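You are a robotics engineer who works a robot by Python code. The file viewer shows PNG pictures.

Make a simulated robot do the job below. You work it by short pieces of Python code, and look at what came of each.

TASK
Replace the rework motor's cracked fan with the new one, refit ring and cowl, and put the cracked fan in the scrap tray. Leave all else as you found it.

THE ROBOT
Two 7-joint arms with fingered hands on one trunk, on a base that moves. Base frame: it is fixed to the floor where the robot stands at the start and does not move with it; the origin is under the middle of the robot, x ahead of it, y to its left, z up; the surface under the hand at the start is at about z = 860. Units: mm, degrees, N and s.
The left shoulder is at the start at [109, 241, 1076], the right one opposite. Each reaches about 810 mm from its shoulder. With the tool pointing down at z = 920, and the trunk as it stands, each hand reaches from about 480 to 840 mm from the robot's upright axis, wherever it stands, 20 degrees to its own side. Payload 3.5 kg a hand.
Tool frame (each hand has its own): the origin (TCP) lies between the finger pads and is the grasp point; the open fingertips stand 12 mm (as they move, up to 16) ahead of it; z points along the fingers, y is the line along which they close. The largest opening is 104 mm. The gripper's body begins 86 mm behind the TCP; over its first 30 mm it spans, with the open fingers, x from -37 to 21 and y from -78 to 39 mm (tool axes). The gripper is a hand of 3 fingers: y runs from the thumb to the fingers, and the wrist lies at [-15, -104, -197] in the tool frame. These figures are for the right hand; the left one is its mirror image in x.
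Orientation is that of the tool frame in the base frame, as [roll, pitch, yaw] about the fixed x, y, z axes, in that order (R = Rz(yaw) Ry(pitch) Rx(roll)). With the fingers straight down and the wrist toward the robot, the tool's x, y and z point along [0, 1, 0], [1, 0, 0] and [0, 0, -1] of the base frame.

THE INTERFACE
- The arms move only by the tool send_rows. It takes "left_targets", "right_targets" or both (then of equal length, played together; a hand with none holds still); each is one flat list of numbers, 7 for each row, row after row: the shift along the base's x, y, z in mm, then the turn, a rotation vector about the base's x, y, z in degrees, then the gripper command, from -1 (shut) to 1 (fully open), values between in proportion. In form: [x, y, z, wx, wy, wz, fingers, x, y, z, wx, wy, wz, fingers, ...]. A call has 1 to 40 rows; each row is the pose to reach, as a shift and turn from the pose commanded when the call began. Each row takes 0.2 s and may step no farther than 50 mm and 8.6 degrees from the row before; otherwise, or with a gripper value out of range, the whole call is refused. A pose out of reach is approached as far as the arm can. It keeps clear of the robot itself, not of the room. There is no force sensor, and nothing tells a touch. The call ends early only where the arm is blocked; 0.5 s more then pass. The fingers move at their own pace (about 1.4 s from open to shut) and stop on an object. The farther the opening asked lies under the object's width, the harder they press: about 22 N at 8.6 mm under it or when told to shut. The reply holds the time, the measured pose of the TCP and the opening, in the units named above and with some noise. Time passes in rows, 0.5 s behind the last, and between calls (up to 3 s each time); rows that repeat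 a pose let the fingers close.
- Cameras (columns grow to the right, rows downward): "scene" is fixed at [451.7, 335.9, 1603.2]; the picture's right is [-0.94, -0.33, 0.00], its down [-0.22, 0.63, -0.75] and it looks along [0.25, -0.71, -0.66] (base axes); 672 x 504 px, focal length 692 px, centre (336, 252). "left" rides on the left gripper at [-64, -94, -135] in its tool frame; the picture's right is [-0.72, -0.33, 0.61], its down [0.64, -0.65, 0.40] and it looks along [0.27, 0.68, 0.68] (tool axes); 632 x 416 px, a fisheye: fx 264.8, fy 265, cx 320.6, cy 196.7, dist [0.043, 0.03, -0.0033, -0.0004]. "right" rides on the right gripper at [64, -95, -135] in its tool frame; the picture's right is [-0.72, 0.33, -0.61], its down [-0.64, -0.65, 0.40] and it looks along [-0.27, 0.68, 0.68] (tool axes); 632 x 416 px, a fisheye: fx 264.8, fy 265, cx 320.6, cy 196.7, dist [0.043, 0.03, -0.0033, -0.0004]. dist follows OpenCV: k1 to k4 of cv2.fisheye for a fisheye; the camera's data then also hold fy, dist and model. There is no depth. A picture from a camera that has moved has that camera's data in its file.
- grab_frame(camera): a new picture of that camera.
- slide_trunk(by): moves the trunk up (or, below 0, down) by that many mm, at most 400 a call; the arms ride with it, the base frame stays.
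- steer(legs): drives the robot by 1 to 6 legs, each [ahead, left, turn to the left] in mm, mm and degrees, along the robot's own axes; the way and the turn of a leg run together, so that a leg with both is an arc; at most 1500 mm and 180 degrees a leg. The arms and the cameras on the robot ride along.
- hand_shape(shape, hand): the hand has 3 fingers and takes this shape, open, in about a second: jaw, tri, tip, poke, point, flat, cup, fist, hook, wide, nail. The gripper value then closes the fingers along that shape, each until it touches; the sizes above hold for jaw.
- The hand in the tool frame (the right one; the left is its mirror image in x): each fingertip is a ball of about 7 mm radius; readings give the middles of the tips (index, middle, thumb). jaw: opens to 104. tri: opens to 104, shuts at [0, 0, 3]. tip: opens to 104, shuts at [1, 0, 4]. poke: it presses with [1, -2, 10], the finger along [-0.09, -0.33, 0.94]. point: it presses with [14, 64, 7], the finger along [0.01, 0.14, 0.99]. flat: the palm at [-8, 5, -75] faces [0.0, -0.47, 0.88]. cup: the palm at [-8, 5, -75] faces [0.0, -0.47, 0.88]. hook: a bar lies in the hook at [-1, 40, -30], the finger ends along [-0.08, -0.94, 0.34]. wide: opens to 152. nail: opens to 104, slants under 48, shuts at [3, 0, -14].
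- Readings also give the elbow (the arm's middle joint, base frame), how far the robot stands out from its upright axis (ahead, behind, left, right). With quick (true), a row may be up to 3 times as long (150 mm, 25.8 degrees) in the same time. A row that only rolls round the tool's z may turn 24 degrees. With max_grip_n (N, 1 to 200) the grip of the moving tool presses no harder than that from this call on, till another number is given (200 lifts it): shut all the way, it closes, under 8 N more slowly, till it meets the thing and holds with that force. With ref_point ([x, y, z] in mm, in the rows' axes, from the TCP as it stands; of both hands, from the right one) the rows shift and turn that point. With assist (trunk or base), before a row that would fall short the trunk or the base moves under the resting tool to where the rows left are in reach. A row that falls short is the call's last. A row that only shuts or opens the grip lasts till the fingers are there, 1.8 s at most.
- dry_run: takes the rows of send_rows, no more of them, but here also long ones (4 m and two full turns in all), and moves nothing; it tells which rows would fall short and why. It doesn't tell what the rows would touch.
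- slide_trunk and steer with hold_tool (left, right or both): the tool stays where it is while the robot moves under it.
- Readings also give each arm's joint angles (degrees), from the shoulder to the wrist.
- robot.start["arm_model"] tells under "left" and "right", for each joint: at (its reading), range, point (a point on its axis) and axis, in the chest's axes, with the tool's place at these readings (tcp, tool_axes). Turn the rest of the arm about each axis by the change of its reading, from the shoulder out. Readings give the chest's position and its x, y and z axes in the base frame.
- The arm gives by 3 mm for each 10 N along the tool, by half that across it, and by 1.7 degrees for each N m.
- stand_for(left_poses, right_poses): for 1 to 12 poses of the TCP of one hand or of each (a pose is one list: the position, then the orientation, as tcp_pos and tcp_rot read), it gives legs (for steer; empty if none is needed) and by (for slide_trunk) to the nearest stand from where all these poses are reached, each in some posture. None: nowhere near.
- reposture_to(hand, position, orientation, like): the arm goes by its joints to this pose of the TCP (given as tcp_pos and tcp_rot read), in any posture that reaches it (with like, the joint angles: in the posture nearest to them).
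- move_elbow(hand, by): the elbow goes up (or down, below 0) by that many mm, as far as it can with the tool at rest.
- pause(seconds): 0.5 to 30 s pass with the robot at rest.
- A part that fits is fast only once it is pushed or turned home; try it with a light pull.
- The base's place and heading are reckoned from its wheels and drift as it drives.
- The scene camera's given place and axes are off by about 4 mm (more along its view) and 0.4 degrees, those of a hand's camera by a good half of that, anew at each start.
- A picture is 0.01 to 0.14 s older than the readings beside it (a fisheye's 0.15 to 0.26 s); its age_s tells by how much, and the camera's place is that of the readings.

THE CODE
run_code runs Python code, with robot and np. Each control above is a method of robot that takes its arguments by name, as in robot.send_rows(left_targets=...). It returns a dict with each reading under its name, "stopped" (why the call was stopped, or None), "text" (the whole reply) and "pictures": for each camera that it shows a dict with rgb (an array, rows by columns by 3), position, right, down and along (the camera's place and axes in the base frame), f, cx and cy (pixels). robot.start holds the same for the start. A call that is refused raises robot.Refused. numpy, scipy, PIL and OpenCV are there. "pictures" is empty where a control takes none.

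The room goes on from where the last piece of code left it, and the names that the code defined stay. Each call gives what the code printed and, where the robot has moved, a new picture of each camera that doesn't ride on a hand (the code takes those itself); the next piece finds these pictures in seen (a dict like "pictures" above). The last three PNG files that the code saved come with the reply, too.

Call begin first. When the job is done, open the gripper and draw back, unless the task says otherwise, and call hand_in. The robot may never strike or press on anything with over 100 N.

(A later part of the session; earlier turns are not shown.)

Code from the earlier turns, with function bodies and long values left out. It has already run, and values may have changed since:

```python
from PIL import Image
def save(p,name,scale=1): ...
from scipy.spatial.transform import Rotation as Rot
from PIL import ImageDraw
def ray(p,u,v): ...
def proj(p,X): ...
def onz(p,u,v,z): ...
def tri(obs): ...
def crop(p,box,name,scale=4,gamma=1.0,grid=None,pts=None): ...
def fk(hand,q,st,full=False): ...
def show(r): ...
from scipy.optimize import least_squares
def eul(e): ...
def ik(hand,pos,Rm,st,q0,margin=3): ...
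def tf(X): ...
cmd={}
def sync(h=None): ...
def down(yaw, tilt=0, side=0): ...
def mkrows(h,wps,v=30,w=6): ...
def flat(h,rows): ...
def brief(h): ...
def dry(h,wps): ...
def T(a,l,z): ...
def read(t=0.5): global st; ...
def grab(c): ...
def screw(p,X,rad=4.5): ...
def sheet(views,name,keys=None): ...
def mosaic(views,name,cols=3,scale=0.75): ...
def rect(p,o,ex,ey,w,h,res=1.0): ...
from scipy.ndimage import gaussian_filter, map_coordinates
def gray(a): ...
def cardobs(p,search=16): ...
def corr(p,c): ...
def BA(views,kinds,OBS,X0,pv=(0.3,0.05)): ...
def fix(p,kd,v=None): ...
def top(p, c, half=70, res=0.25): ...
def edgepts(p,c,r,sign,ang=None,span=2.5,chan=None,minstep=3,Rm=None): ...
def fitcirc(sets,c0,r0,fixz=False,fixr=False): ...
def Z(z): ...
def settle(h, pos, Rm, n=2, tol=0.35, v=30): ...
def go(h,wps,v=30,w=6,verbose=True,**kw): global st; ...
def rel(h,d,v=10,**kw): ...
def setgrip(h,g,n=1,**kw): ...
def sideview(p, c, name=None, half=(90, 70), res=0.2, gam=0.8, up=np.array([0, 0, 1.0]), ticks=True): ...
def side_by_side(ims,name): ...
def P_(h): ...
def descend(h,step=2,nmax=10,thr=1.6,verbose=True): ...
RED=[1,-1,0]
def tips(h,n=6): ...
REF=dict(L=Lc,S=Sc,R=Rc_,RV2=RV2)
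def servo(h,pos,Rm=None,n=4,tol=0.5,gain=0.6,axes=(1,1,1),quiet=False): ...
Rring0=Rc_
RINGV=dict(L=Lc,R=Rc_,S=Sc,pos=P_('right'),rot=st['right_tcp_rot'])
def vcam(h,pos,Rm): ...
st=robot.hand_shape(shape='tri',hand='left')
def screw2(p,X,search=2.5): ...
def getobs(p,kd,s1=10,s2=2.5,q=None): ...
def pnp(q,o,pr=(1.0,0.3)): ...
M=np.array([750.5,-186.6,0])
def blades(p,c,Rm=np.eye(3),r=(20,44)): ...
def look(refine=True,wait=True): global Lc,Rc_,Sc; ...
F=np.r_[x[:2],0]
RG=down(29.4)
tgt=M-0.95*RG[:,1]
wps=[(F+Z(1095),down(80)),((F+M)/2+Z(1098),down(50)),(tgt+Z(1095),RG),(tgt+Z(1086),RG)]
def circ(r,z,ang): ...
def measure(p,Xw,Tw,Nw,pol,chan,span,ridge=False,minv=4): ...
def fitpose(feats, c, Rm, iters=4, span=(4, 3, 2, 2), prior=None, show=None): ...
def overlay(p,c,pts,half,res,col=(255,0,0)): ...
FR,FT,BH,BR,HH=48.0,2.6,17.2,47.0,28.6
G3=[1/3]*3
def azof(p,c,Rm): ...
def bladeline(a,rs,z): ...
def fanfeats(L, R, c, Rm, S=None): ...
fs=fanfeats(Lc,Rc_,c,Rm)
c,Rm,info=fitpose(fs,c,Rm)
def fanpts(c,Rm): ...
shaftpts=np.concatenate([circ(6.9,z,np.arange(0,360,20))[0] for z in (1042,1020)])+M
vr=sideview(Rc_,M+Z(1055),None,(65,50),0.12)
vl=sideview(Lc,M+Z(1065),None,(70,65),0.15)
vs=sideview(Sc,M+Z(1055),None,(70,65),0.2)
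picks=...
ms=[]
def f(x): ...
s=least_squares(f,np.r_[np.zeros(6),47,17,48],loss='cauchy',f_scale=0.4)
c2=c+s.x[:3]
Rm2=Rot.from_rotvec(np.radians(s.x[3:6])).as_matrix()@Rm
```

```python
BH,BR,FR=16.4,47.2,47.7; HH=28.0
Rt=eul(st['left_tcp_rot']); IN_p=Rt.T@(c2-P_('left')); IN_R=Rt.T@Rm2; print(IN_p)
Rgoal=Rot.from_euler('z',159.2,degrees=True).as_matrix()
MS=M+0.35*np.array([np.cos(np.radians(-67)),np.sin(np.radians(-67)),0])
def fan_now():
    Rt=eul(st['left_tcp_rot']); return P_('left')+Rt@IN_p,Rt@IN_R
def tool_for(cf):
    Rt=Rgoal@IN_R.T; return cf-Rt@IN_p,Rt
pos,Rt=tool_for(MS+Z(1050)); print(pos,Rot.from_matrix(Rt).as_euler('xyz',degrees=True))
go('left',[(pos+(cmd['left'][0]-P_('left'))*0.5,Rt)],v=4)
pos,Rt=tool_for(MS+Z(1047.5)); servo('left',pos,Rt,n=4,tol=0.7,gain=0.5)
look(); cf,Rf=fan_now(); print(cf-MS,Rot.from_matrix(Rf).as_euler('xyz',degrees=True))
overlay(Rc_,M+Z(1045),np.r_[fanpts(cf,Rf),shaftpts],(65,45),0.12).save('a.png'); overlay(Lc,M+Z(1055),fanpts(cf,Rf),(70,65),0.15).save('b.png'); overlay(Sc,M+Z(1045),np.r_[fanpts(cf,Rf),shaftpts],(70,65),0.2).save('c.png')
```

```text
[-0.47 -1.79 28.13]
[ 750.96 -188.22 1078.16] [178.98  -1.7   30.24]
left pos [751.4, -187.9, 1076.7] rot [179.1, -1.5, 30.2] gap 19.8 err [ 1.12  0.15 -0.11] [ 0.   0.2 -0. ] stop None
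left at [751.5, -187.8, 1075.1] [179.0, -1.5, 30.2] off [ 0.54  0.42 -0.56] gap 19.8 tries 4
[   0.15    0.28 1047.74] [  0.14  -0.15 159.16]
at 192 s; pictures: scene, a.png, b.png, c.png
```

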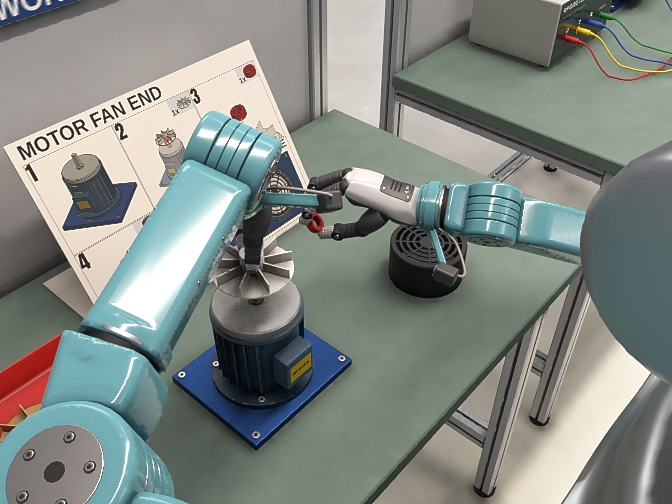

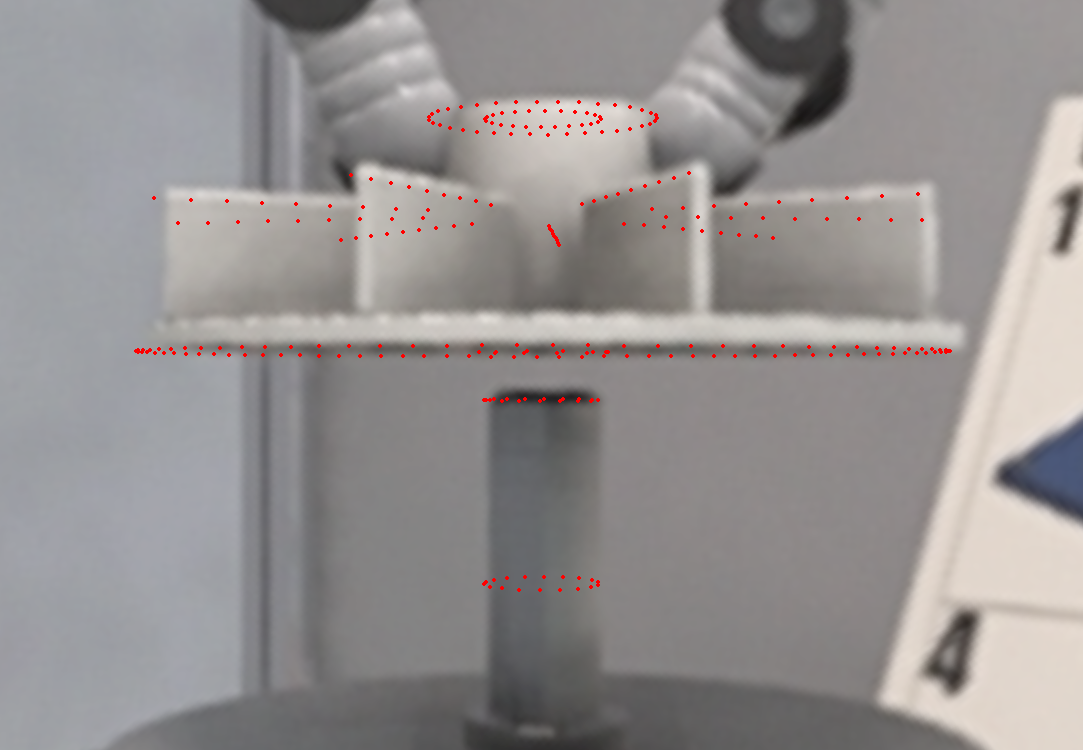

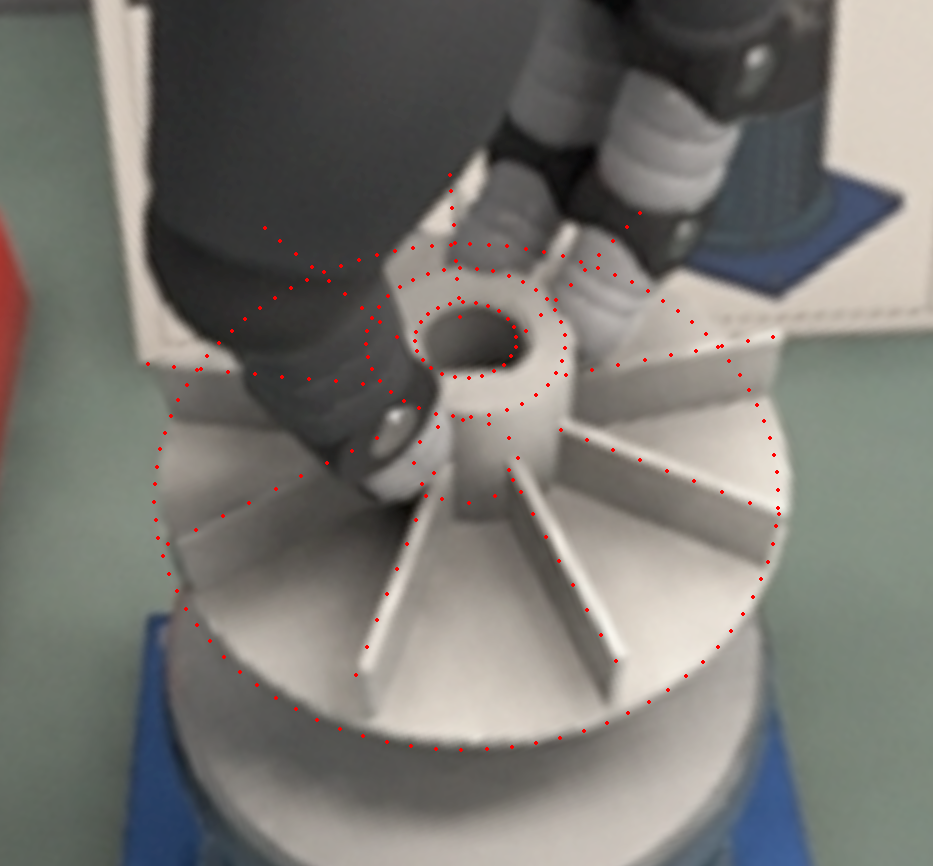

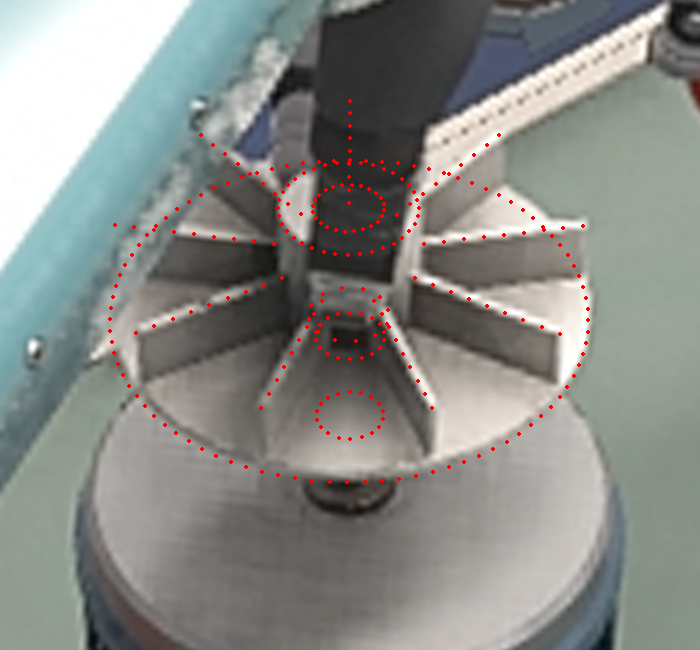

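```python
def lateral(p):
    d=M-p['position']; d[2]=0; d/=np.linalg.norm(d); return np.array([d[1],-d[0],0])
def vplane(p,z0,z1,half=60,res=0.1):
    ex=lateral(p); a,_=rect(p,M+Z(z1)-half*ex,ex,np.array([0,0,-1.]),2*half,z1-z0,res); return a
def vshow(p,z0,z1,half=60,res=0.1,gam=0.8,marks=()):
    im=Image.fromarray((255*(vplane(p,z0,z1,half,res)/255.)**gam).astype(np.uint8)); d=ImageDraw.Draw(im)
    for z in range(int(np.ceil(z0/5)*5),int(z1),5):
        y=(z1-z)/res; d.line([0,y,10,y],fill=(255,255,0)); d.text((12,y-5),str(z),fill=(255,255,0))
    for x in range(-int(half//10)*10,int(half)+1,10):
        u=(x+half)/res; d.line([u,0,u,10],fill=(255,255,0)); d.text((u+2,10),str(x),fill=(255,255,0))
    for x in marks:
        u=(x+half)/res
        for y in range(0,im.height,10): d.line([u,y,u,y+2],fill=(255,0,0))
    return im
def edge_at(p,z0,z1,x0,pol,w=3.5,chan=G3):
    a=vplane(p,z0,z1).astype(float)@np.array(chan); pr=gaussian_filter(a.mean(0),2); g=np.gradient(pr)*pol
    i0,i1=int((x0-w+60)*10),int((x0+w+60)*10); i=g[i0:i1].argmax()+i0; return round(i/10-60,2),round(g[i]*10,1)
def fancheck():
    look(); cf,Rf=fan_now(); z=cf[2]
    l,r=edge_at(Rc_,z+6,z+14,-45.5,1),edge_at(Rc_,z+6,z+14,45.5,-1)
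    sl,sr=edge_at(Rc_,1015,min(z-3,1038),-6.7,-1,2),edge_at(Rc_,1015,min(z-3,1038),6.7,1,2)
    dl,dr=edge_at(Rc_,z+1,z+3,-48.5,1),edge_at(Rc_,z+1,z+3,48.5,-1)
    print('z %.1f'%z,'blades',l,r,'disc',dl,dr,'shaft',sl,sr,'off: blades %.2f disc %.2f'%((l[0]+r[0]-sl[0]-sr[0])/2,(dl[0]+dr[0]-sl[0]-sr[0])/2),'by reading',(cf-MS)[:2])
    return cf,Rf
fancheck()
rel('left',-1.3*lateral(Rc_)+Z(-1))
cf,Rf=fancheck()
vshow(Rc_,1020,1085,marks=(0.4,)).save('a.png'); overlay(Sc,M+Z(1045),np.r_[fanpts(MS+Z(cf[2]+.5),Rgoal),circ(53.5,995,np.arange(0,360,4))[0]+M],(70,65),0.15).save('c.png')
```

```text
z 1047.6 blades (np.float64(-45.1), np.float64(19.9)) (np.float64(47.4), np.float64(35.5)) disc (np.float64(-46.3), np.float64(3.7)) (np.float64(50.4), np.float64(43.5)) shaft (np.float64(-6.4), np.float64(25.8)) (np.float64(7.0), np.float64(9.4)) off: blades 0.85 disc 1.75 by reading [0.15 0.38]
left pos [750.5, -187.0, 1074.7] rot [179.1, -1.5, 30.2] gap 20.4 err [1.04 0.18 0.41] [ 0.1  0.3 -0.1] stop None
z 1046.4 blades (np.float64(-46.8), np.float64(27.1)) (np.float64(46.0), np.float64(32.0)) disc (np.float64(-47.6), np.float64(6.5)) (np.float64(49.0), np.float64(39.9)) shaft (np.float64(-6.5), np.float64(30.2)) (np.float64(6.9), np.float64(12.0)) off: blades -0.60 disc 0.50 by reading [-0.58  1.22]
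at 194 s; pictures: scene, a.png, c.png
```

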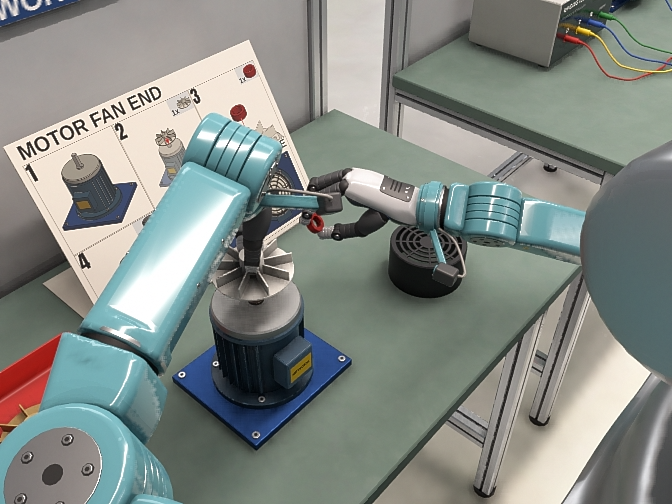

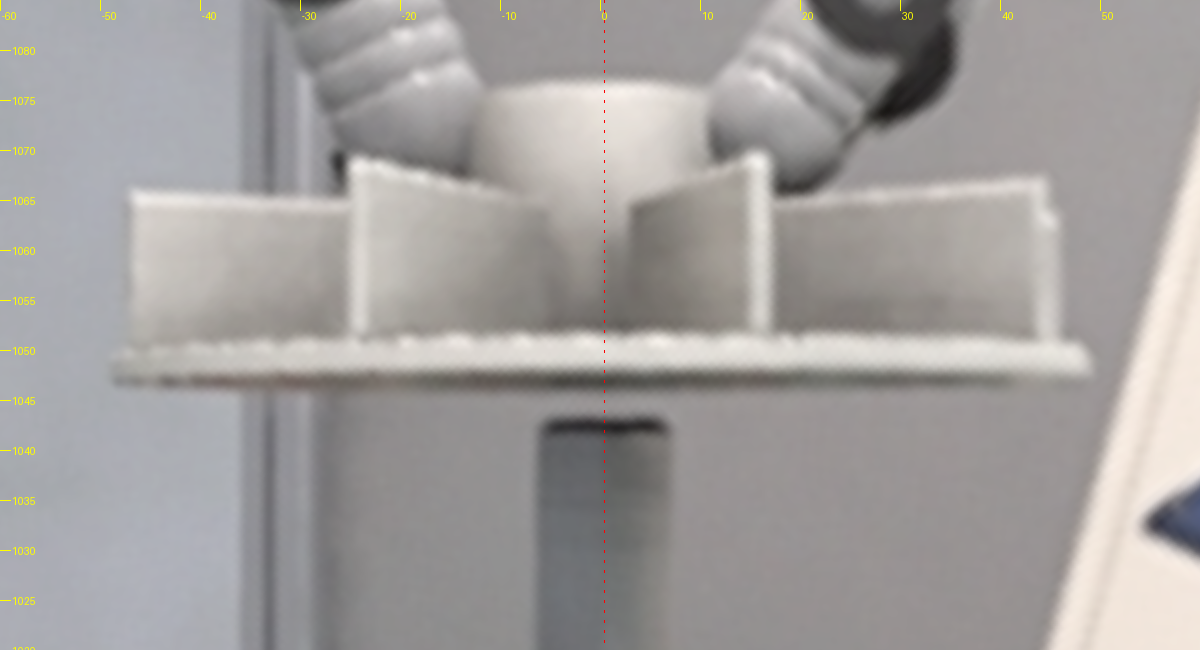

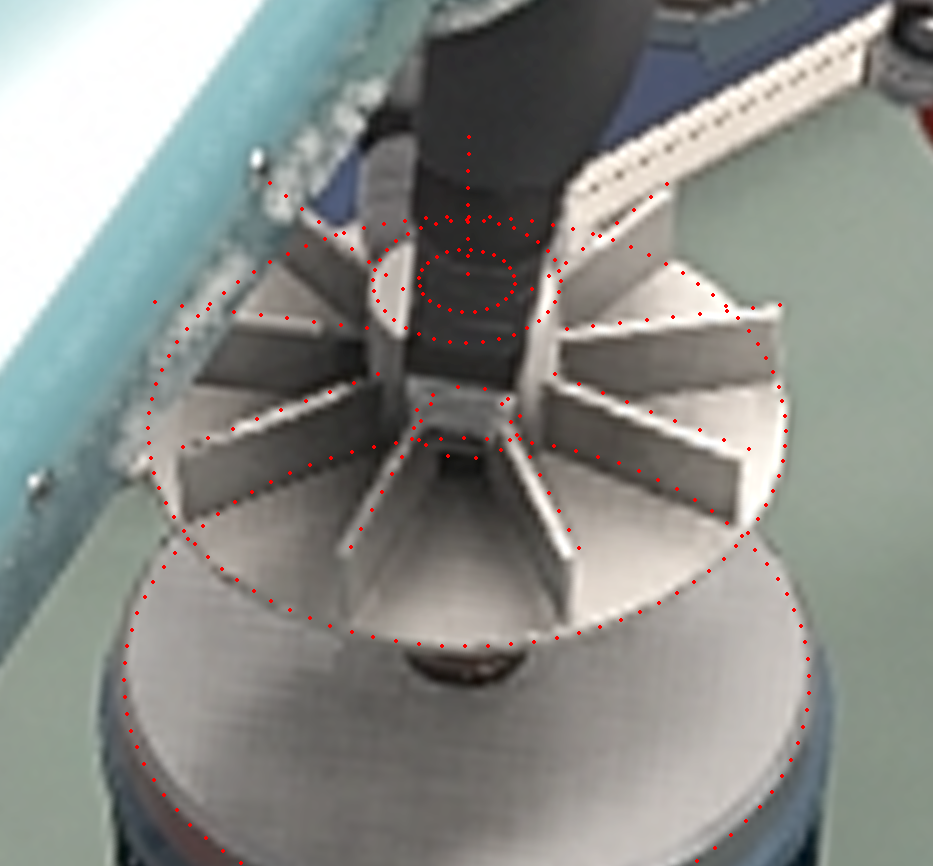

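```python
hit=descend('left',2.5,5,3.0); print('hit',hit)
cf,Rf=fancheck()
vshow(Rc_,1000,1075,marks=(0.4,)).save('a.png'); sideview(Lc,M+Z(1050),'b.png',(60,55),0.15)
```

```text
z [750.4, -186.1, 1072.2] [179.1, -1.5, 30.2] lag 0.1 gap 20.4
  z [750.4, -187.7, 1071.0] [179.1, -1.5, 30.2] lag 1.4 gap 20.4
  z [750.6, -186.4, 1066.7] [179.1, -1.5, 30.2] lag -0.4 gap 20.4
  z [750.7, -187.9, 1064.8] [179.1, -1.5, 30.2] lag 0.2 gap 20.6
  z [750.0, -187.4, 1061.6] [179.1, -1.5, 30.2] lag -0.5 gap 20.6
hit False
z 1033.4 blades (np.float64(-46.1), np.float64(26.5)) (np.float64(46.5), np.float64(41.0)) disc (np.float64(-47.4), np.float64(10.0)) (np.float64(51.9), np.float64(13.2)) shaft (np.float64(-6.5), np.float64(34.4)) (np.float64(6.8), np.float64(13.1)) off: blades 0.05 disc 2.10 by reading [-0.98  0.82]
at 197 s; pictures: scene, a.png, b.png
```

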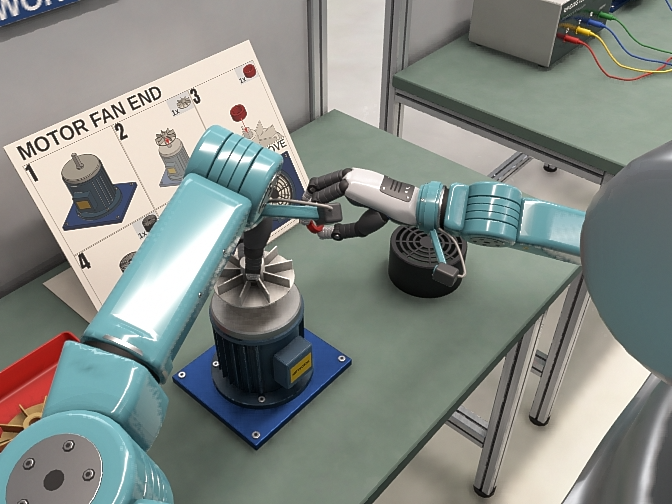

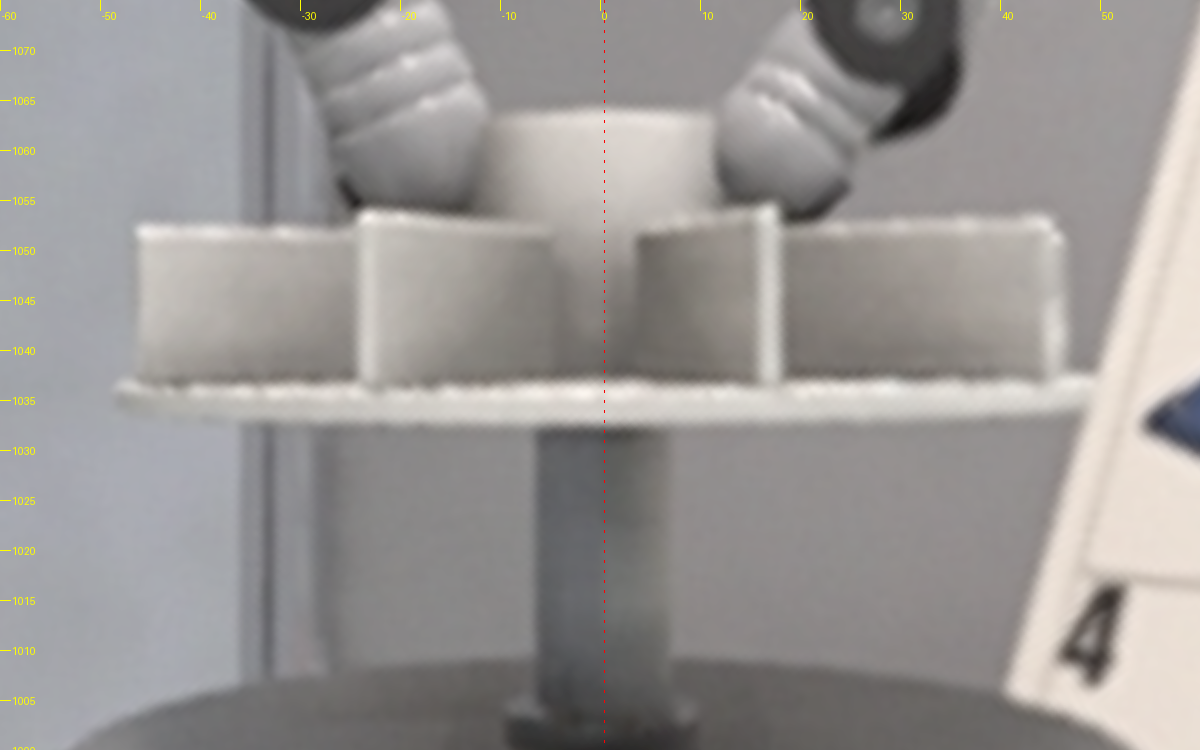

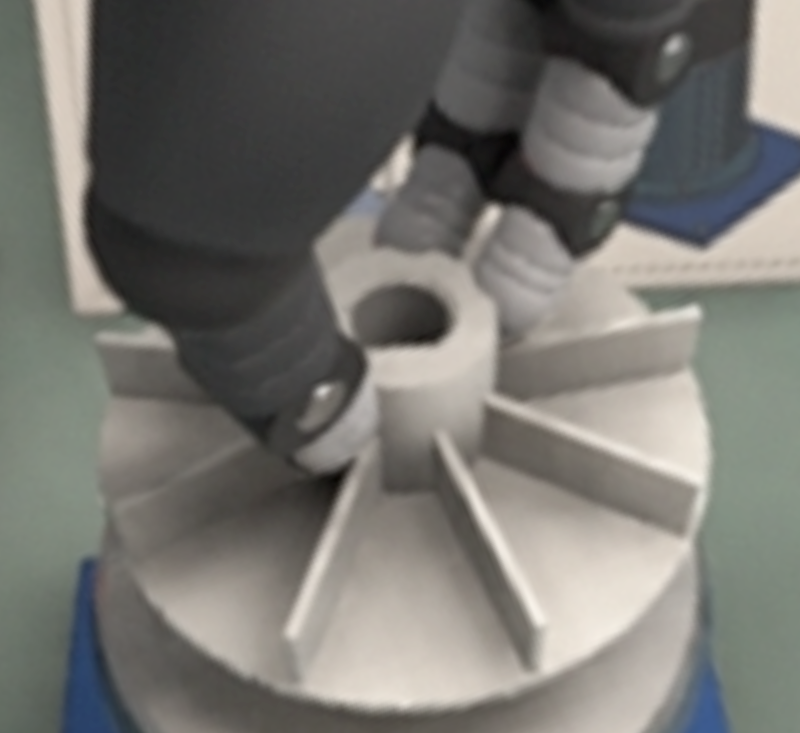

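```python
hit=descend('left',3,14,3.5); print('hit',hit)
look(); brief('left')
side_by_side([vshow(REF['Rside'],985,1060,res=0.14),vshow(Rc_,985,1060,res=0.14)],'a.png'); sideview(Lc,M+Z(1025),'b.png',(60,55),0.15)
```

```text
z [750.1, -187.0, 1059.0] [179.0, -1.6, 30.2] lag 0.4 gap 20.6
  z [750.4, -187.5, 1055.0] [178.9, -1.6, 30.2] lag -0.6 gap 20.6
  z [750.4, -186.8, 1052.1] [179.1, -1.4, 30.2] lag -0.5 gap 20.7
  z [751.0, -186.9, 1050.1] [179.1, -1.4, 30.2] lag 0.5 gap 20.7
  z [751.1, -186.8, 1045.8] [179.1, -1.4, 30.2] lag -0.8 gap 20.7
  z [749.3, -187.1, 1044.6] [179.0, -1.4, 30.2] lag 1.0 gap 20.5
  z [750.0, -186.8, 1042.2] [179.0, -1.4, 30.2] lag 1.6 gap 20.5
  z [748.8, -185.8, 1038.9] [179.0, -1.4, 30.2] lag 1.3 gap 20.5
  z [751.1, -186.5, 1034.5] [179.0, -1.4, 30.2] lag -0.1 gap 20.5
  z [749.3, -185.9, 1032.4] [179.1, -1.4, 30.2] lag 0.8 gap 20.5
  z [749.2, -186.0, 1031.9] [178.9, -1.6, 30.2] lag 3.3 gap 20.7
  z [751.7, -186.9, 1030.9] [178.7, -1.5, 30.3] lag 5.3 gap 21.1
hit True
left pos [751.8, -187.0, 1030.8] rot [178.7, -1.5, 30.3] gap 21.2 err [2.34 0.18 5.01] [-0.2  0.1  0. ] stop None
at 204 s; pictures: scene, a.png, b.png
```

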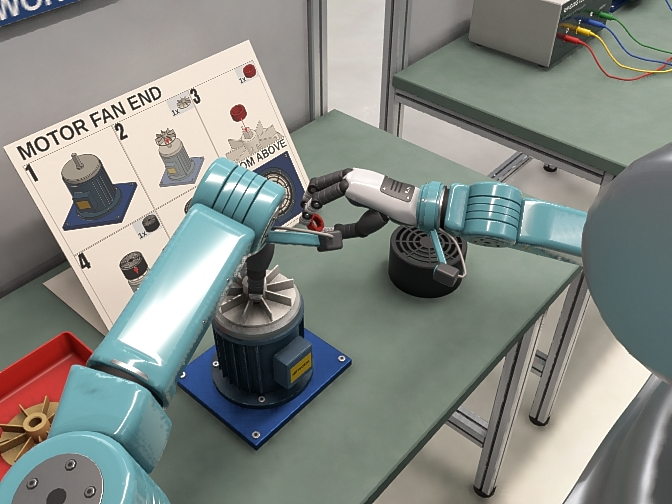

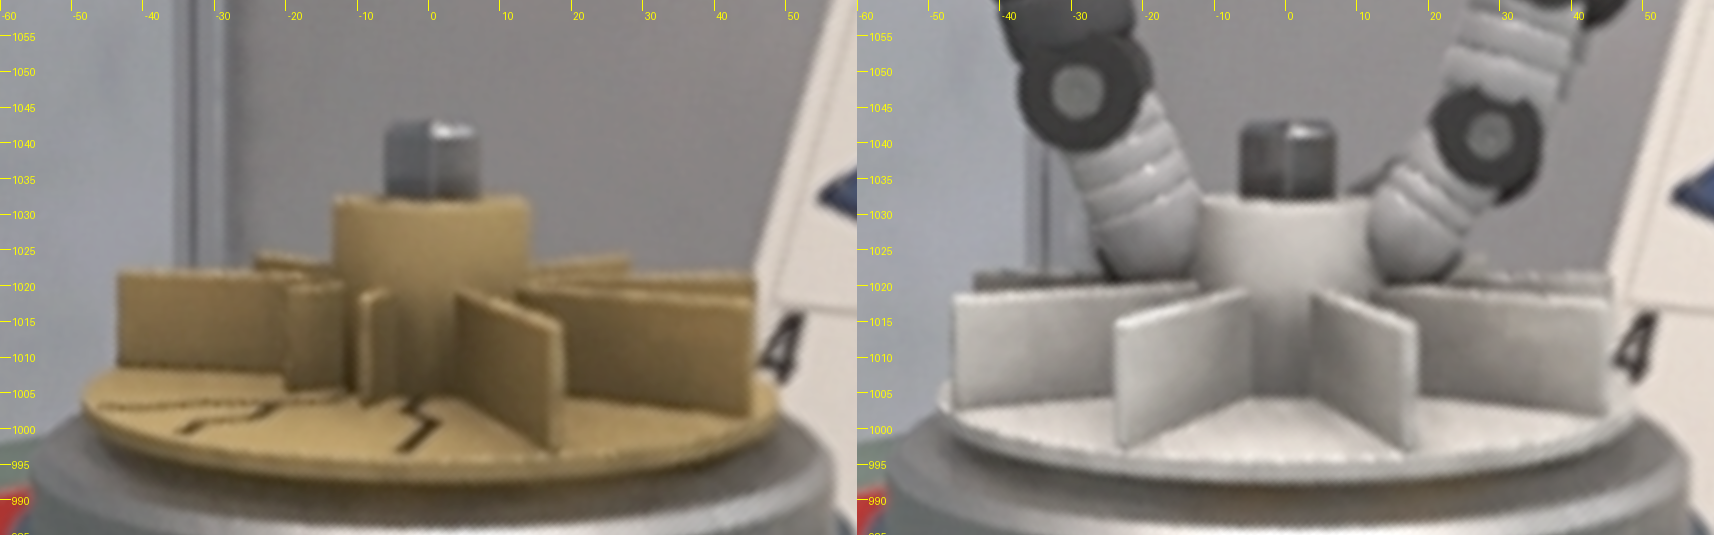

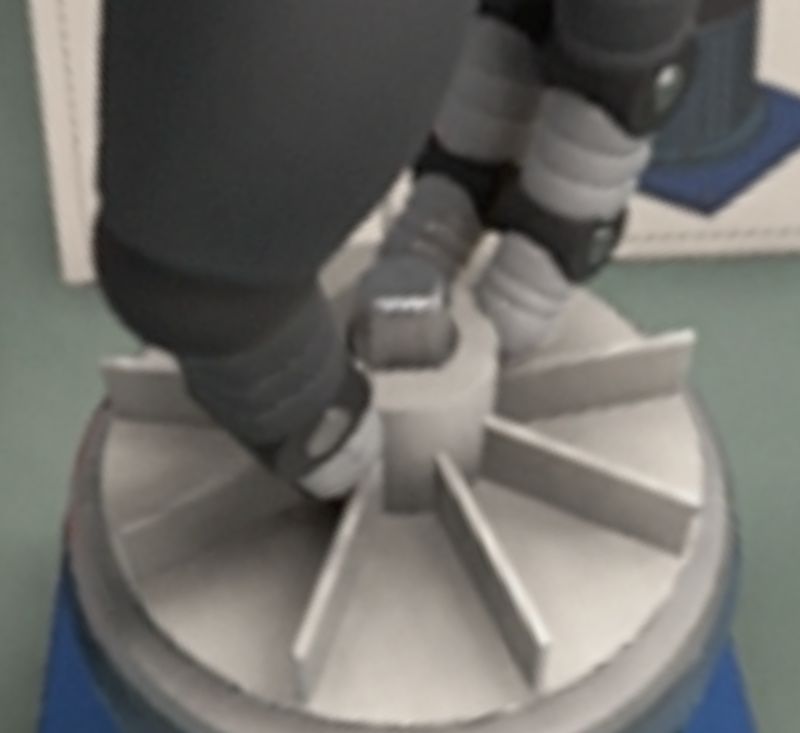

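```python
rel('left',[0,0,-1.5]); read()
rel('left',[0.5,0,5.5],v=3)
setgrip('left',-0.2)
rel('left',[0,0,15],v=5); rel('left',[0,0,40],v=12)
look()
side_by_side([vshow(REF['Rside'],985,1060,res=0.14),vshow(Rc_,985,1060,res=0.14)],'a.png'); sideview(Lc,M+Z(1025),'b.png',(60,55),0.15)
FANSEAT=Rc_
side_by_side([crop(RINGV['R'],(265,205,345,295),None,7),crop(Rc_,(265,205,345,295),None,7)],'c.png')
brief('right')
```

```text
left pos [751.8, -186.9, 1030.8] rot [178.6, -1.5, 30.3] gap 21.2 err [2.34 0.28 6.51] [-0.3  0.1  0. ] stop None
left pos [752.0, -186.6, 1031.1] rot [178.8, -1.5, 30.2] gap 21.2 err [2.04 0.58 1.31] [-0.1  0.2 -0.1] stop None
left pos [751.7, -185.9, 1029.8] rot [179.0, -1.5, 30.2] gap 43.4 err [1.74 1.28 0.01] [ 0.   0.3 -0.1] stop None
left pos [749.9, -186.0, 1046.0] rot [179.0, -1.5, 30.2] gap 43.0 err [-0.06  1.18  1.21] [ 0.   0.3 -0.1] stop None
left pos [750.9, -187.8, 1084.6] rot [179.0, -1.5, 30.2] gap 43.0 err [ 0.94 -0.62 -0.19] [ 0.   0.3 -0.1] stop None
right pos [724.2, -318.0, 1030.4] rot [130.2, 0.2, 94.7] gap 16.2 err [1.09 1.12 0.4 ] [-0.2  0.2 -0.3] stop None
at 209 s; pictures: scene, a.png, b.png, c.png
```

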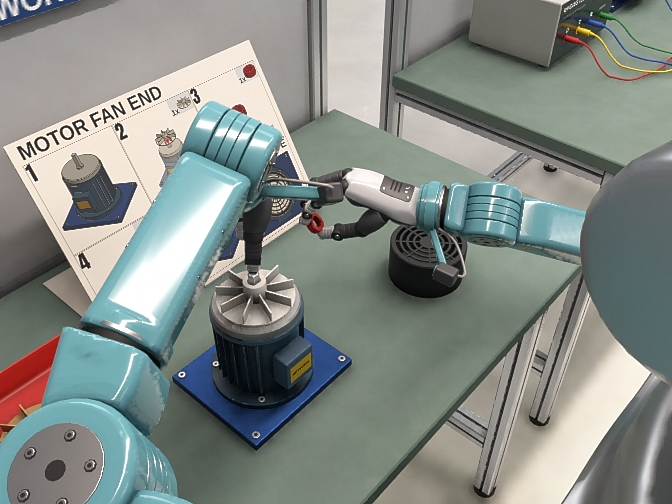

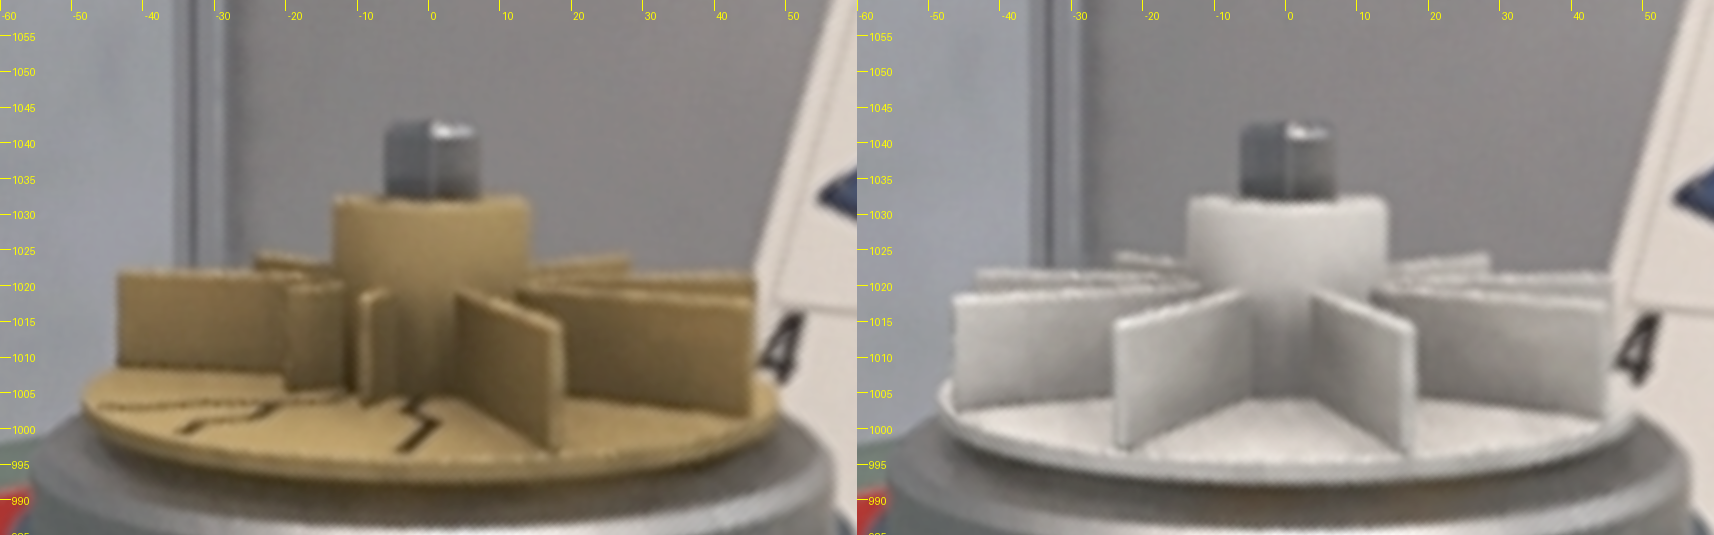

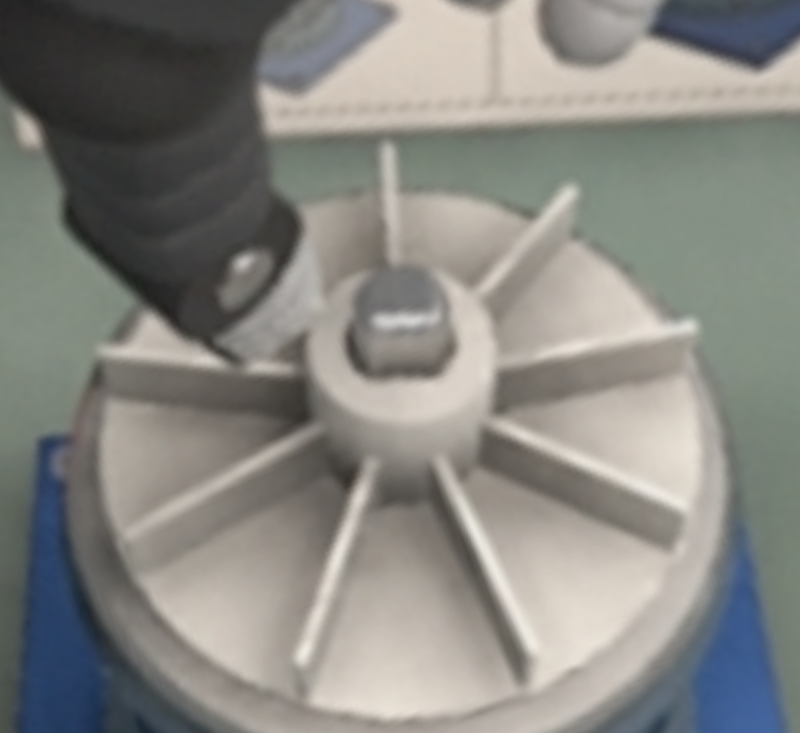

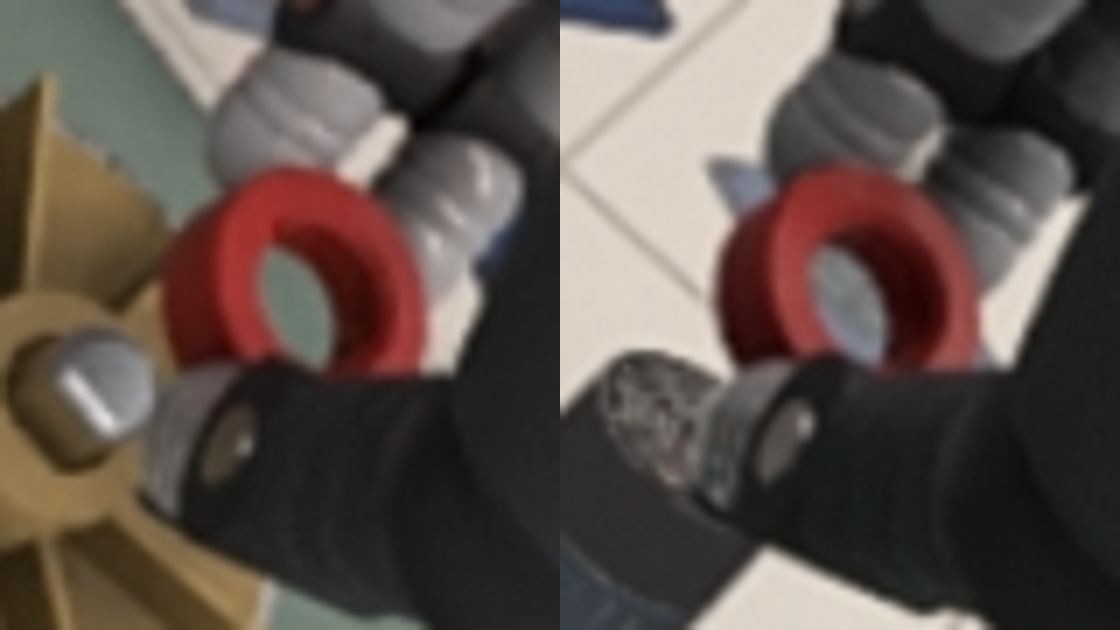

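```python
wps=[(T(765,220,1090),down(35,20)),(T(790,245,1030),down(41,50))]
dry('left',wps); go('left',wps,v=18,w=5); print(st['left_joint angles'])
RG=down(90); tgt=M-1.0*RG[:,1]
wps=[(T(770,-30,1085),down(93,25)),(T(766,40,1085),down(90,0)),(tgt+Z(1080),RG),(tgt+Z(1062),RG)]
dry('right',wps); go('right',wps,v=15,w=5); print(st['right_joint angles'])
look(); print(Lc['nobs'],Rc_['nobs'])
vshow(Lc,1015,1080,half=40,res=0.08,marks=(0,)).save('a.png'); sideview(Rc_,M+Z(1052),'b.png',(40,40),0.1)
```

```text
every row is in reach
left fingertips at the last pose, as now bent (base frame): [[832.0, -89.0, 1049.0], [846.0, -78.0, 1049.0], [815.0, -56.0, 1006.0]]
left pos [824.6, -65.1, 1030.2] rot [130.1, -0.1, 40.6] gap 43.0 err [0.35 3.68 0.2 ] [ 0.1 -0.  -0.4] stop None
[54.1, 44.8, -56.6, 115.3, -3.6, -33.5, 63.7]
every row is in reach
right fingertips at the last pose, as now bent (base frame): [[764.0, -177.0, 1058.0], [765.0, -194.0, 1058.0], [732.0, -185.0, 1059.0]]
right pos [751.4, -185.7, 1061.7] rot [-179.8, 0.3, 90.1] gap 16.5 err [ 1.9  0.9 -0.3] [-0.3  0.2  0.1] stop None
[85.2, 18.2, -57.2, 93.3, -128.7, 91.6, -140.2]
(14, np.float64(0.06)) (11, np.float64(0.06))
at 217 s; pictures: scene, a.png, b.png
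```

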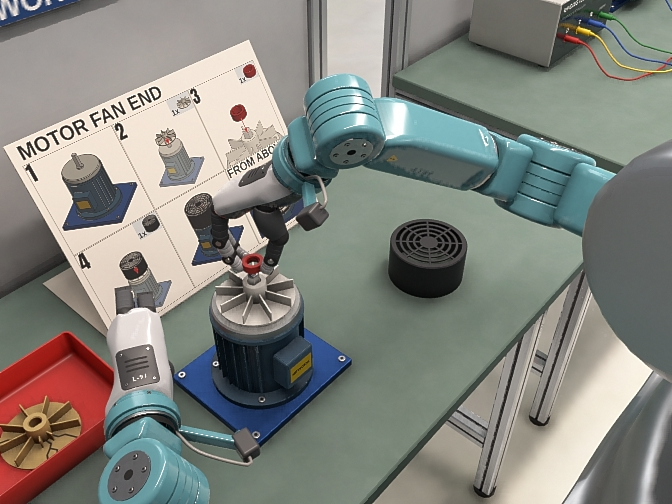

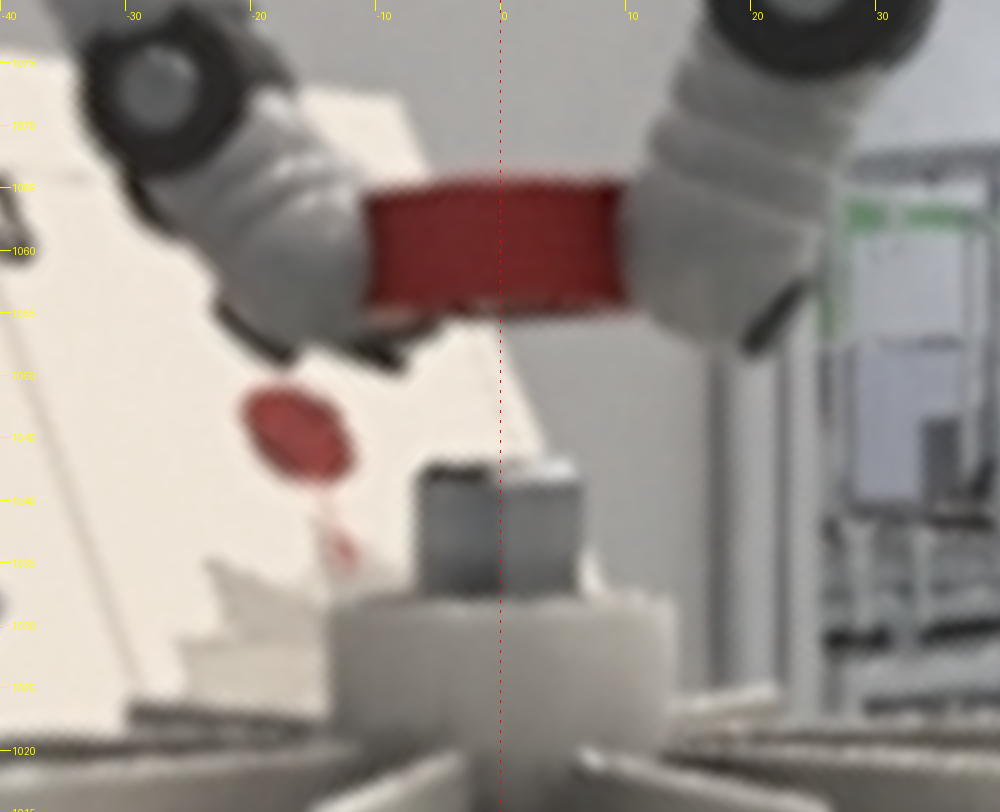

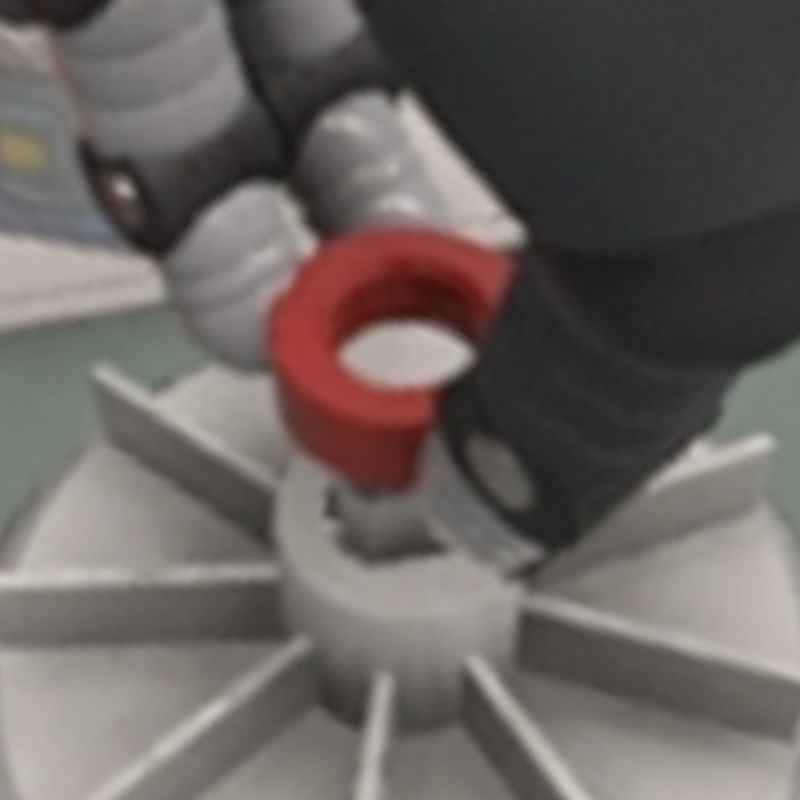

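```python
def ringfeats(L,R,c,Rm,S=None):
    fs=[]; az=azof(R,c,Rm)
    fs.append((R,*circ(12.9,10,az+180+np.arange(-35,100,5)),-1,RED,False))
    fs.append((R,*circ(12.9,0,az+np.arange(-70,1,5)),-1,RED,False))
    fs.append((R,*circ(7.2,0,az+180+np.arange(-50,51,8)),1,RED,False))
    az=azof(L,c,Rm)
    fs.append((L,*circ(12.9,10,az+np.arange(-40,41,5)),0,RED,False)); fs[-1][3][:]=[0,0,1]
    fs.append((L,*circ(12.9,0,az+np.arange(-40,41,5)),0,RED,False)); fs[-1][3][:]=[0,0,1]
    if S is not None:
        az=azof(S,c,Rm); fs.append((S,*circ(12.9,10,az+180+np.arange(-90,91,6)),-1,RED,False))
    return fs
def ringpts(c,Rm): return np.concatenate([circ(12.9,0,np.arange(0,360,10))[0],circ(12.9,10,np.arange(0,360,10))[0],circ(7.2,0,np.arange(0,360,15))[0],circ(7.2,10,np.arange(0,360,15))[0]])@Rm.T+c
def ringfit(show=True):
    c=P_('right')+np.array([-0.5,0,-6.7]); Rm=np.eye(3)
    c,Rm,info=fitpose(ringfeats(Lc,Rc_,c,Rm),c,Rm,prior=np.array([.02,.02,.02,.3,.3,5]))
    print('ring',c-M,'tilt',Rm[:2,2]*57.3,info,'tcp',P_('right')-M)
    if show:
        hub=circ(13.8,1031.8,np.arange(0,360,10))[0]+M
        side_by_side([overlay(p,M+Z(1045),np.r_[ringpts(c,Rm),hub],(28,30),0.1,(0,255,0)) for p in(Lc,Rc_,Sc)],'a.png')
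    return c,Rm
cr,Rr=ringfit()
```

```text
ring [  -0.57   -0.47 1053.94] tilt [ 4.1  -3.11] [(27, -0.0, 0.11), (15, 0.0, 0.11), (0, 0.0, 0.0), (17, -0.1, 0.2), (17, 0.1, 0.2)] tcp [   0.9    0.7 1061.7]
at 217 s; pictures: a.png
```

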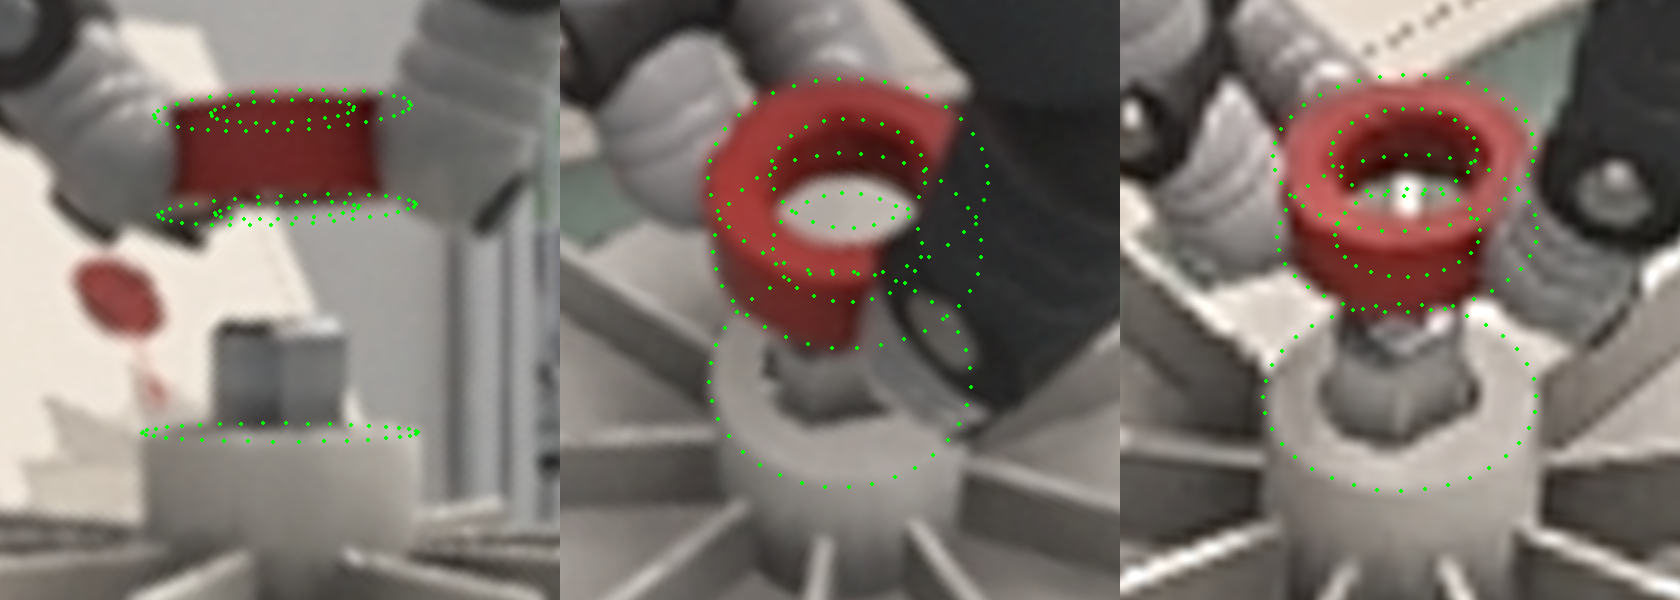

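```python
def ringfit(show=True):
    c=P_('right')+np.array([-0.5,0,-7]); Rm=np.eye(3)
    c,Rm,info=fitpose(ringfeats(Lc,Rc_,c,Rm,Sc),c,Rm,prior=np.array([.02,.02,.02,3,3,5]))
    print('ring',c-M,'tilt',Rm[:2,2]*57.3,info,'tcp',P_('right')-M)
    if show:
        hub=circ(13.8,1031.8,np.arange(0,360,10))[0]+M
        side_by_side([overlay(p,M+Z(1045),np.r_[ringpts(c,Rm),hub],(28,30),0.1,(0,255,0)) for p in(Lc,Rc_,Sc)],'a.png')
    return c,Rm
cr,Rr=ringfit(False)
side_by_side([crop(p,(275,215,335,285),None,9) for p in (Rring0,RINGV['R'],Rc_)],'b.png')
d=M-cr; d[2]=-7.5
rel('right',d*np.array([.7,.7,1]),v=3)
look(); cr,Rr=ringfit()
```

```text
ring [  -1.39    0.19 1054.79] tilt [ 0.11 -0.1 ] [(27, -0.02, 0.11), (15, 1.38, 1.38), (0, 0.0, 0.0), (17, -0.03, 0.33), (17, -0.03, 0.23), (31, 0.7, 0.7)] tcp [   0.9    0.7 1061.7]
right pos [751.1, -187.6, 1054.1] rot [-179.8, 0.4, 90.1] gap 16.5 err [ 0.63 -0.87 -0.4 ] [-0.4  0.2  0.1] stop None
ring [  -0.95    0.77 1047.01] tilt [ 0.12 -0.25] [(27, 0.01, 0.1), (15, 1.25, 1.25), (0, 0.0, 0.0), (16, 0.1, 0.2), (17, -0.6, 0.6), (31, 0.31, 0.31)] tcp [   0.6   -0.7 1054.2]
at 219 s; pictures: scene, b.png, a.png
```

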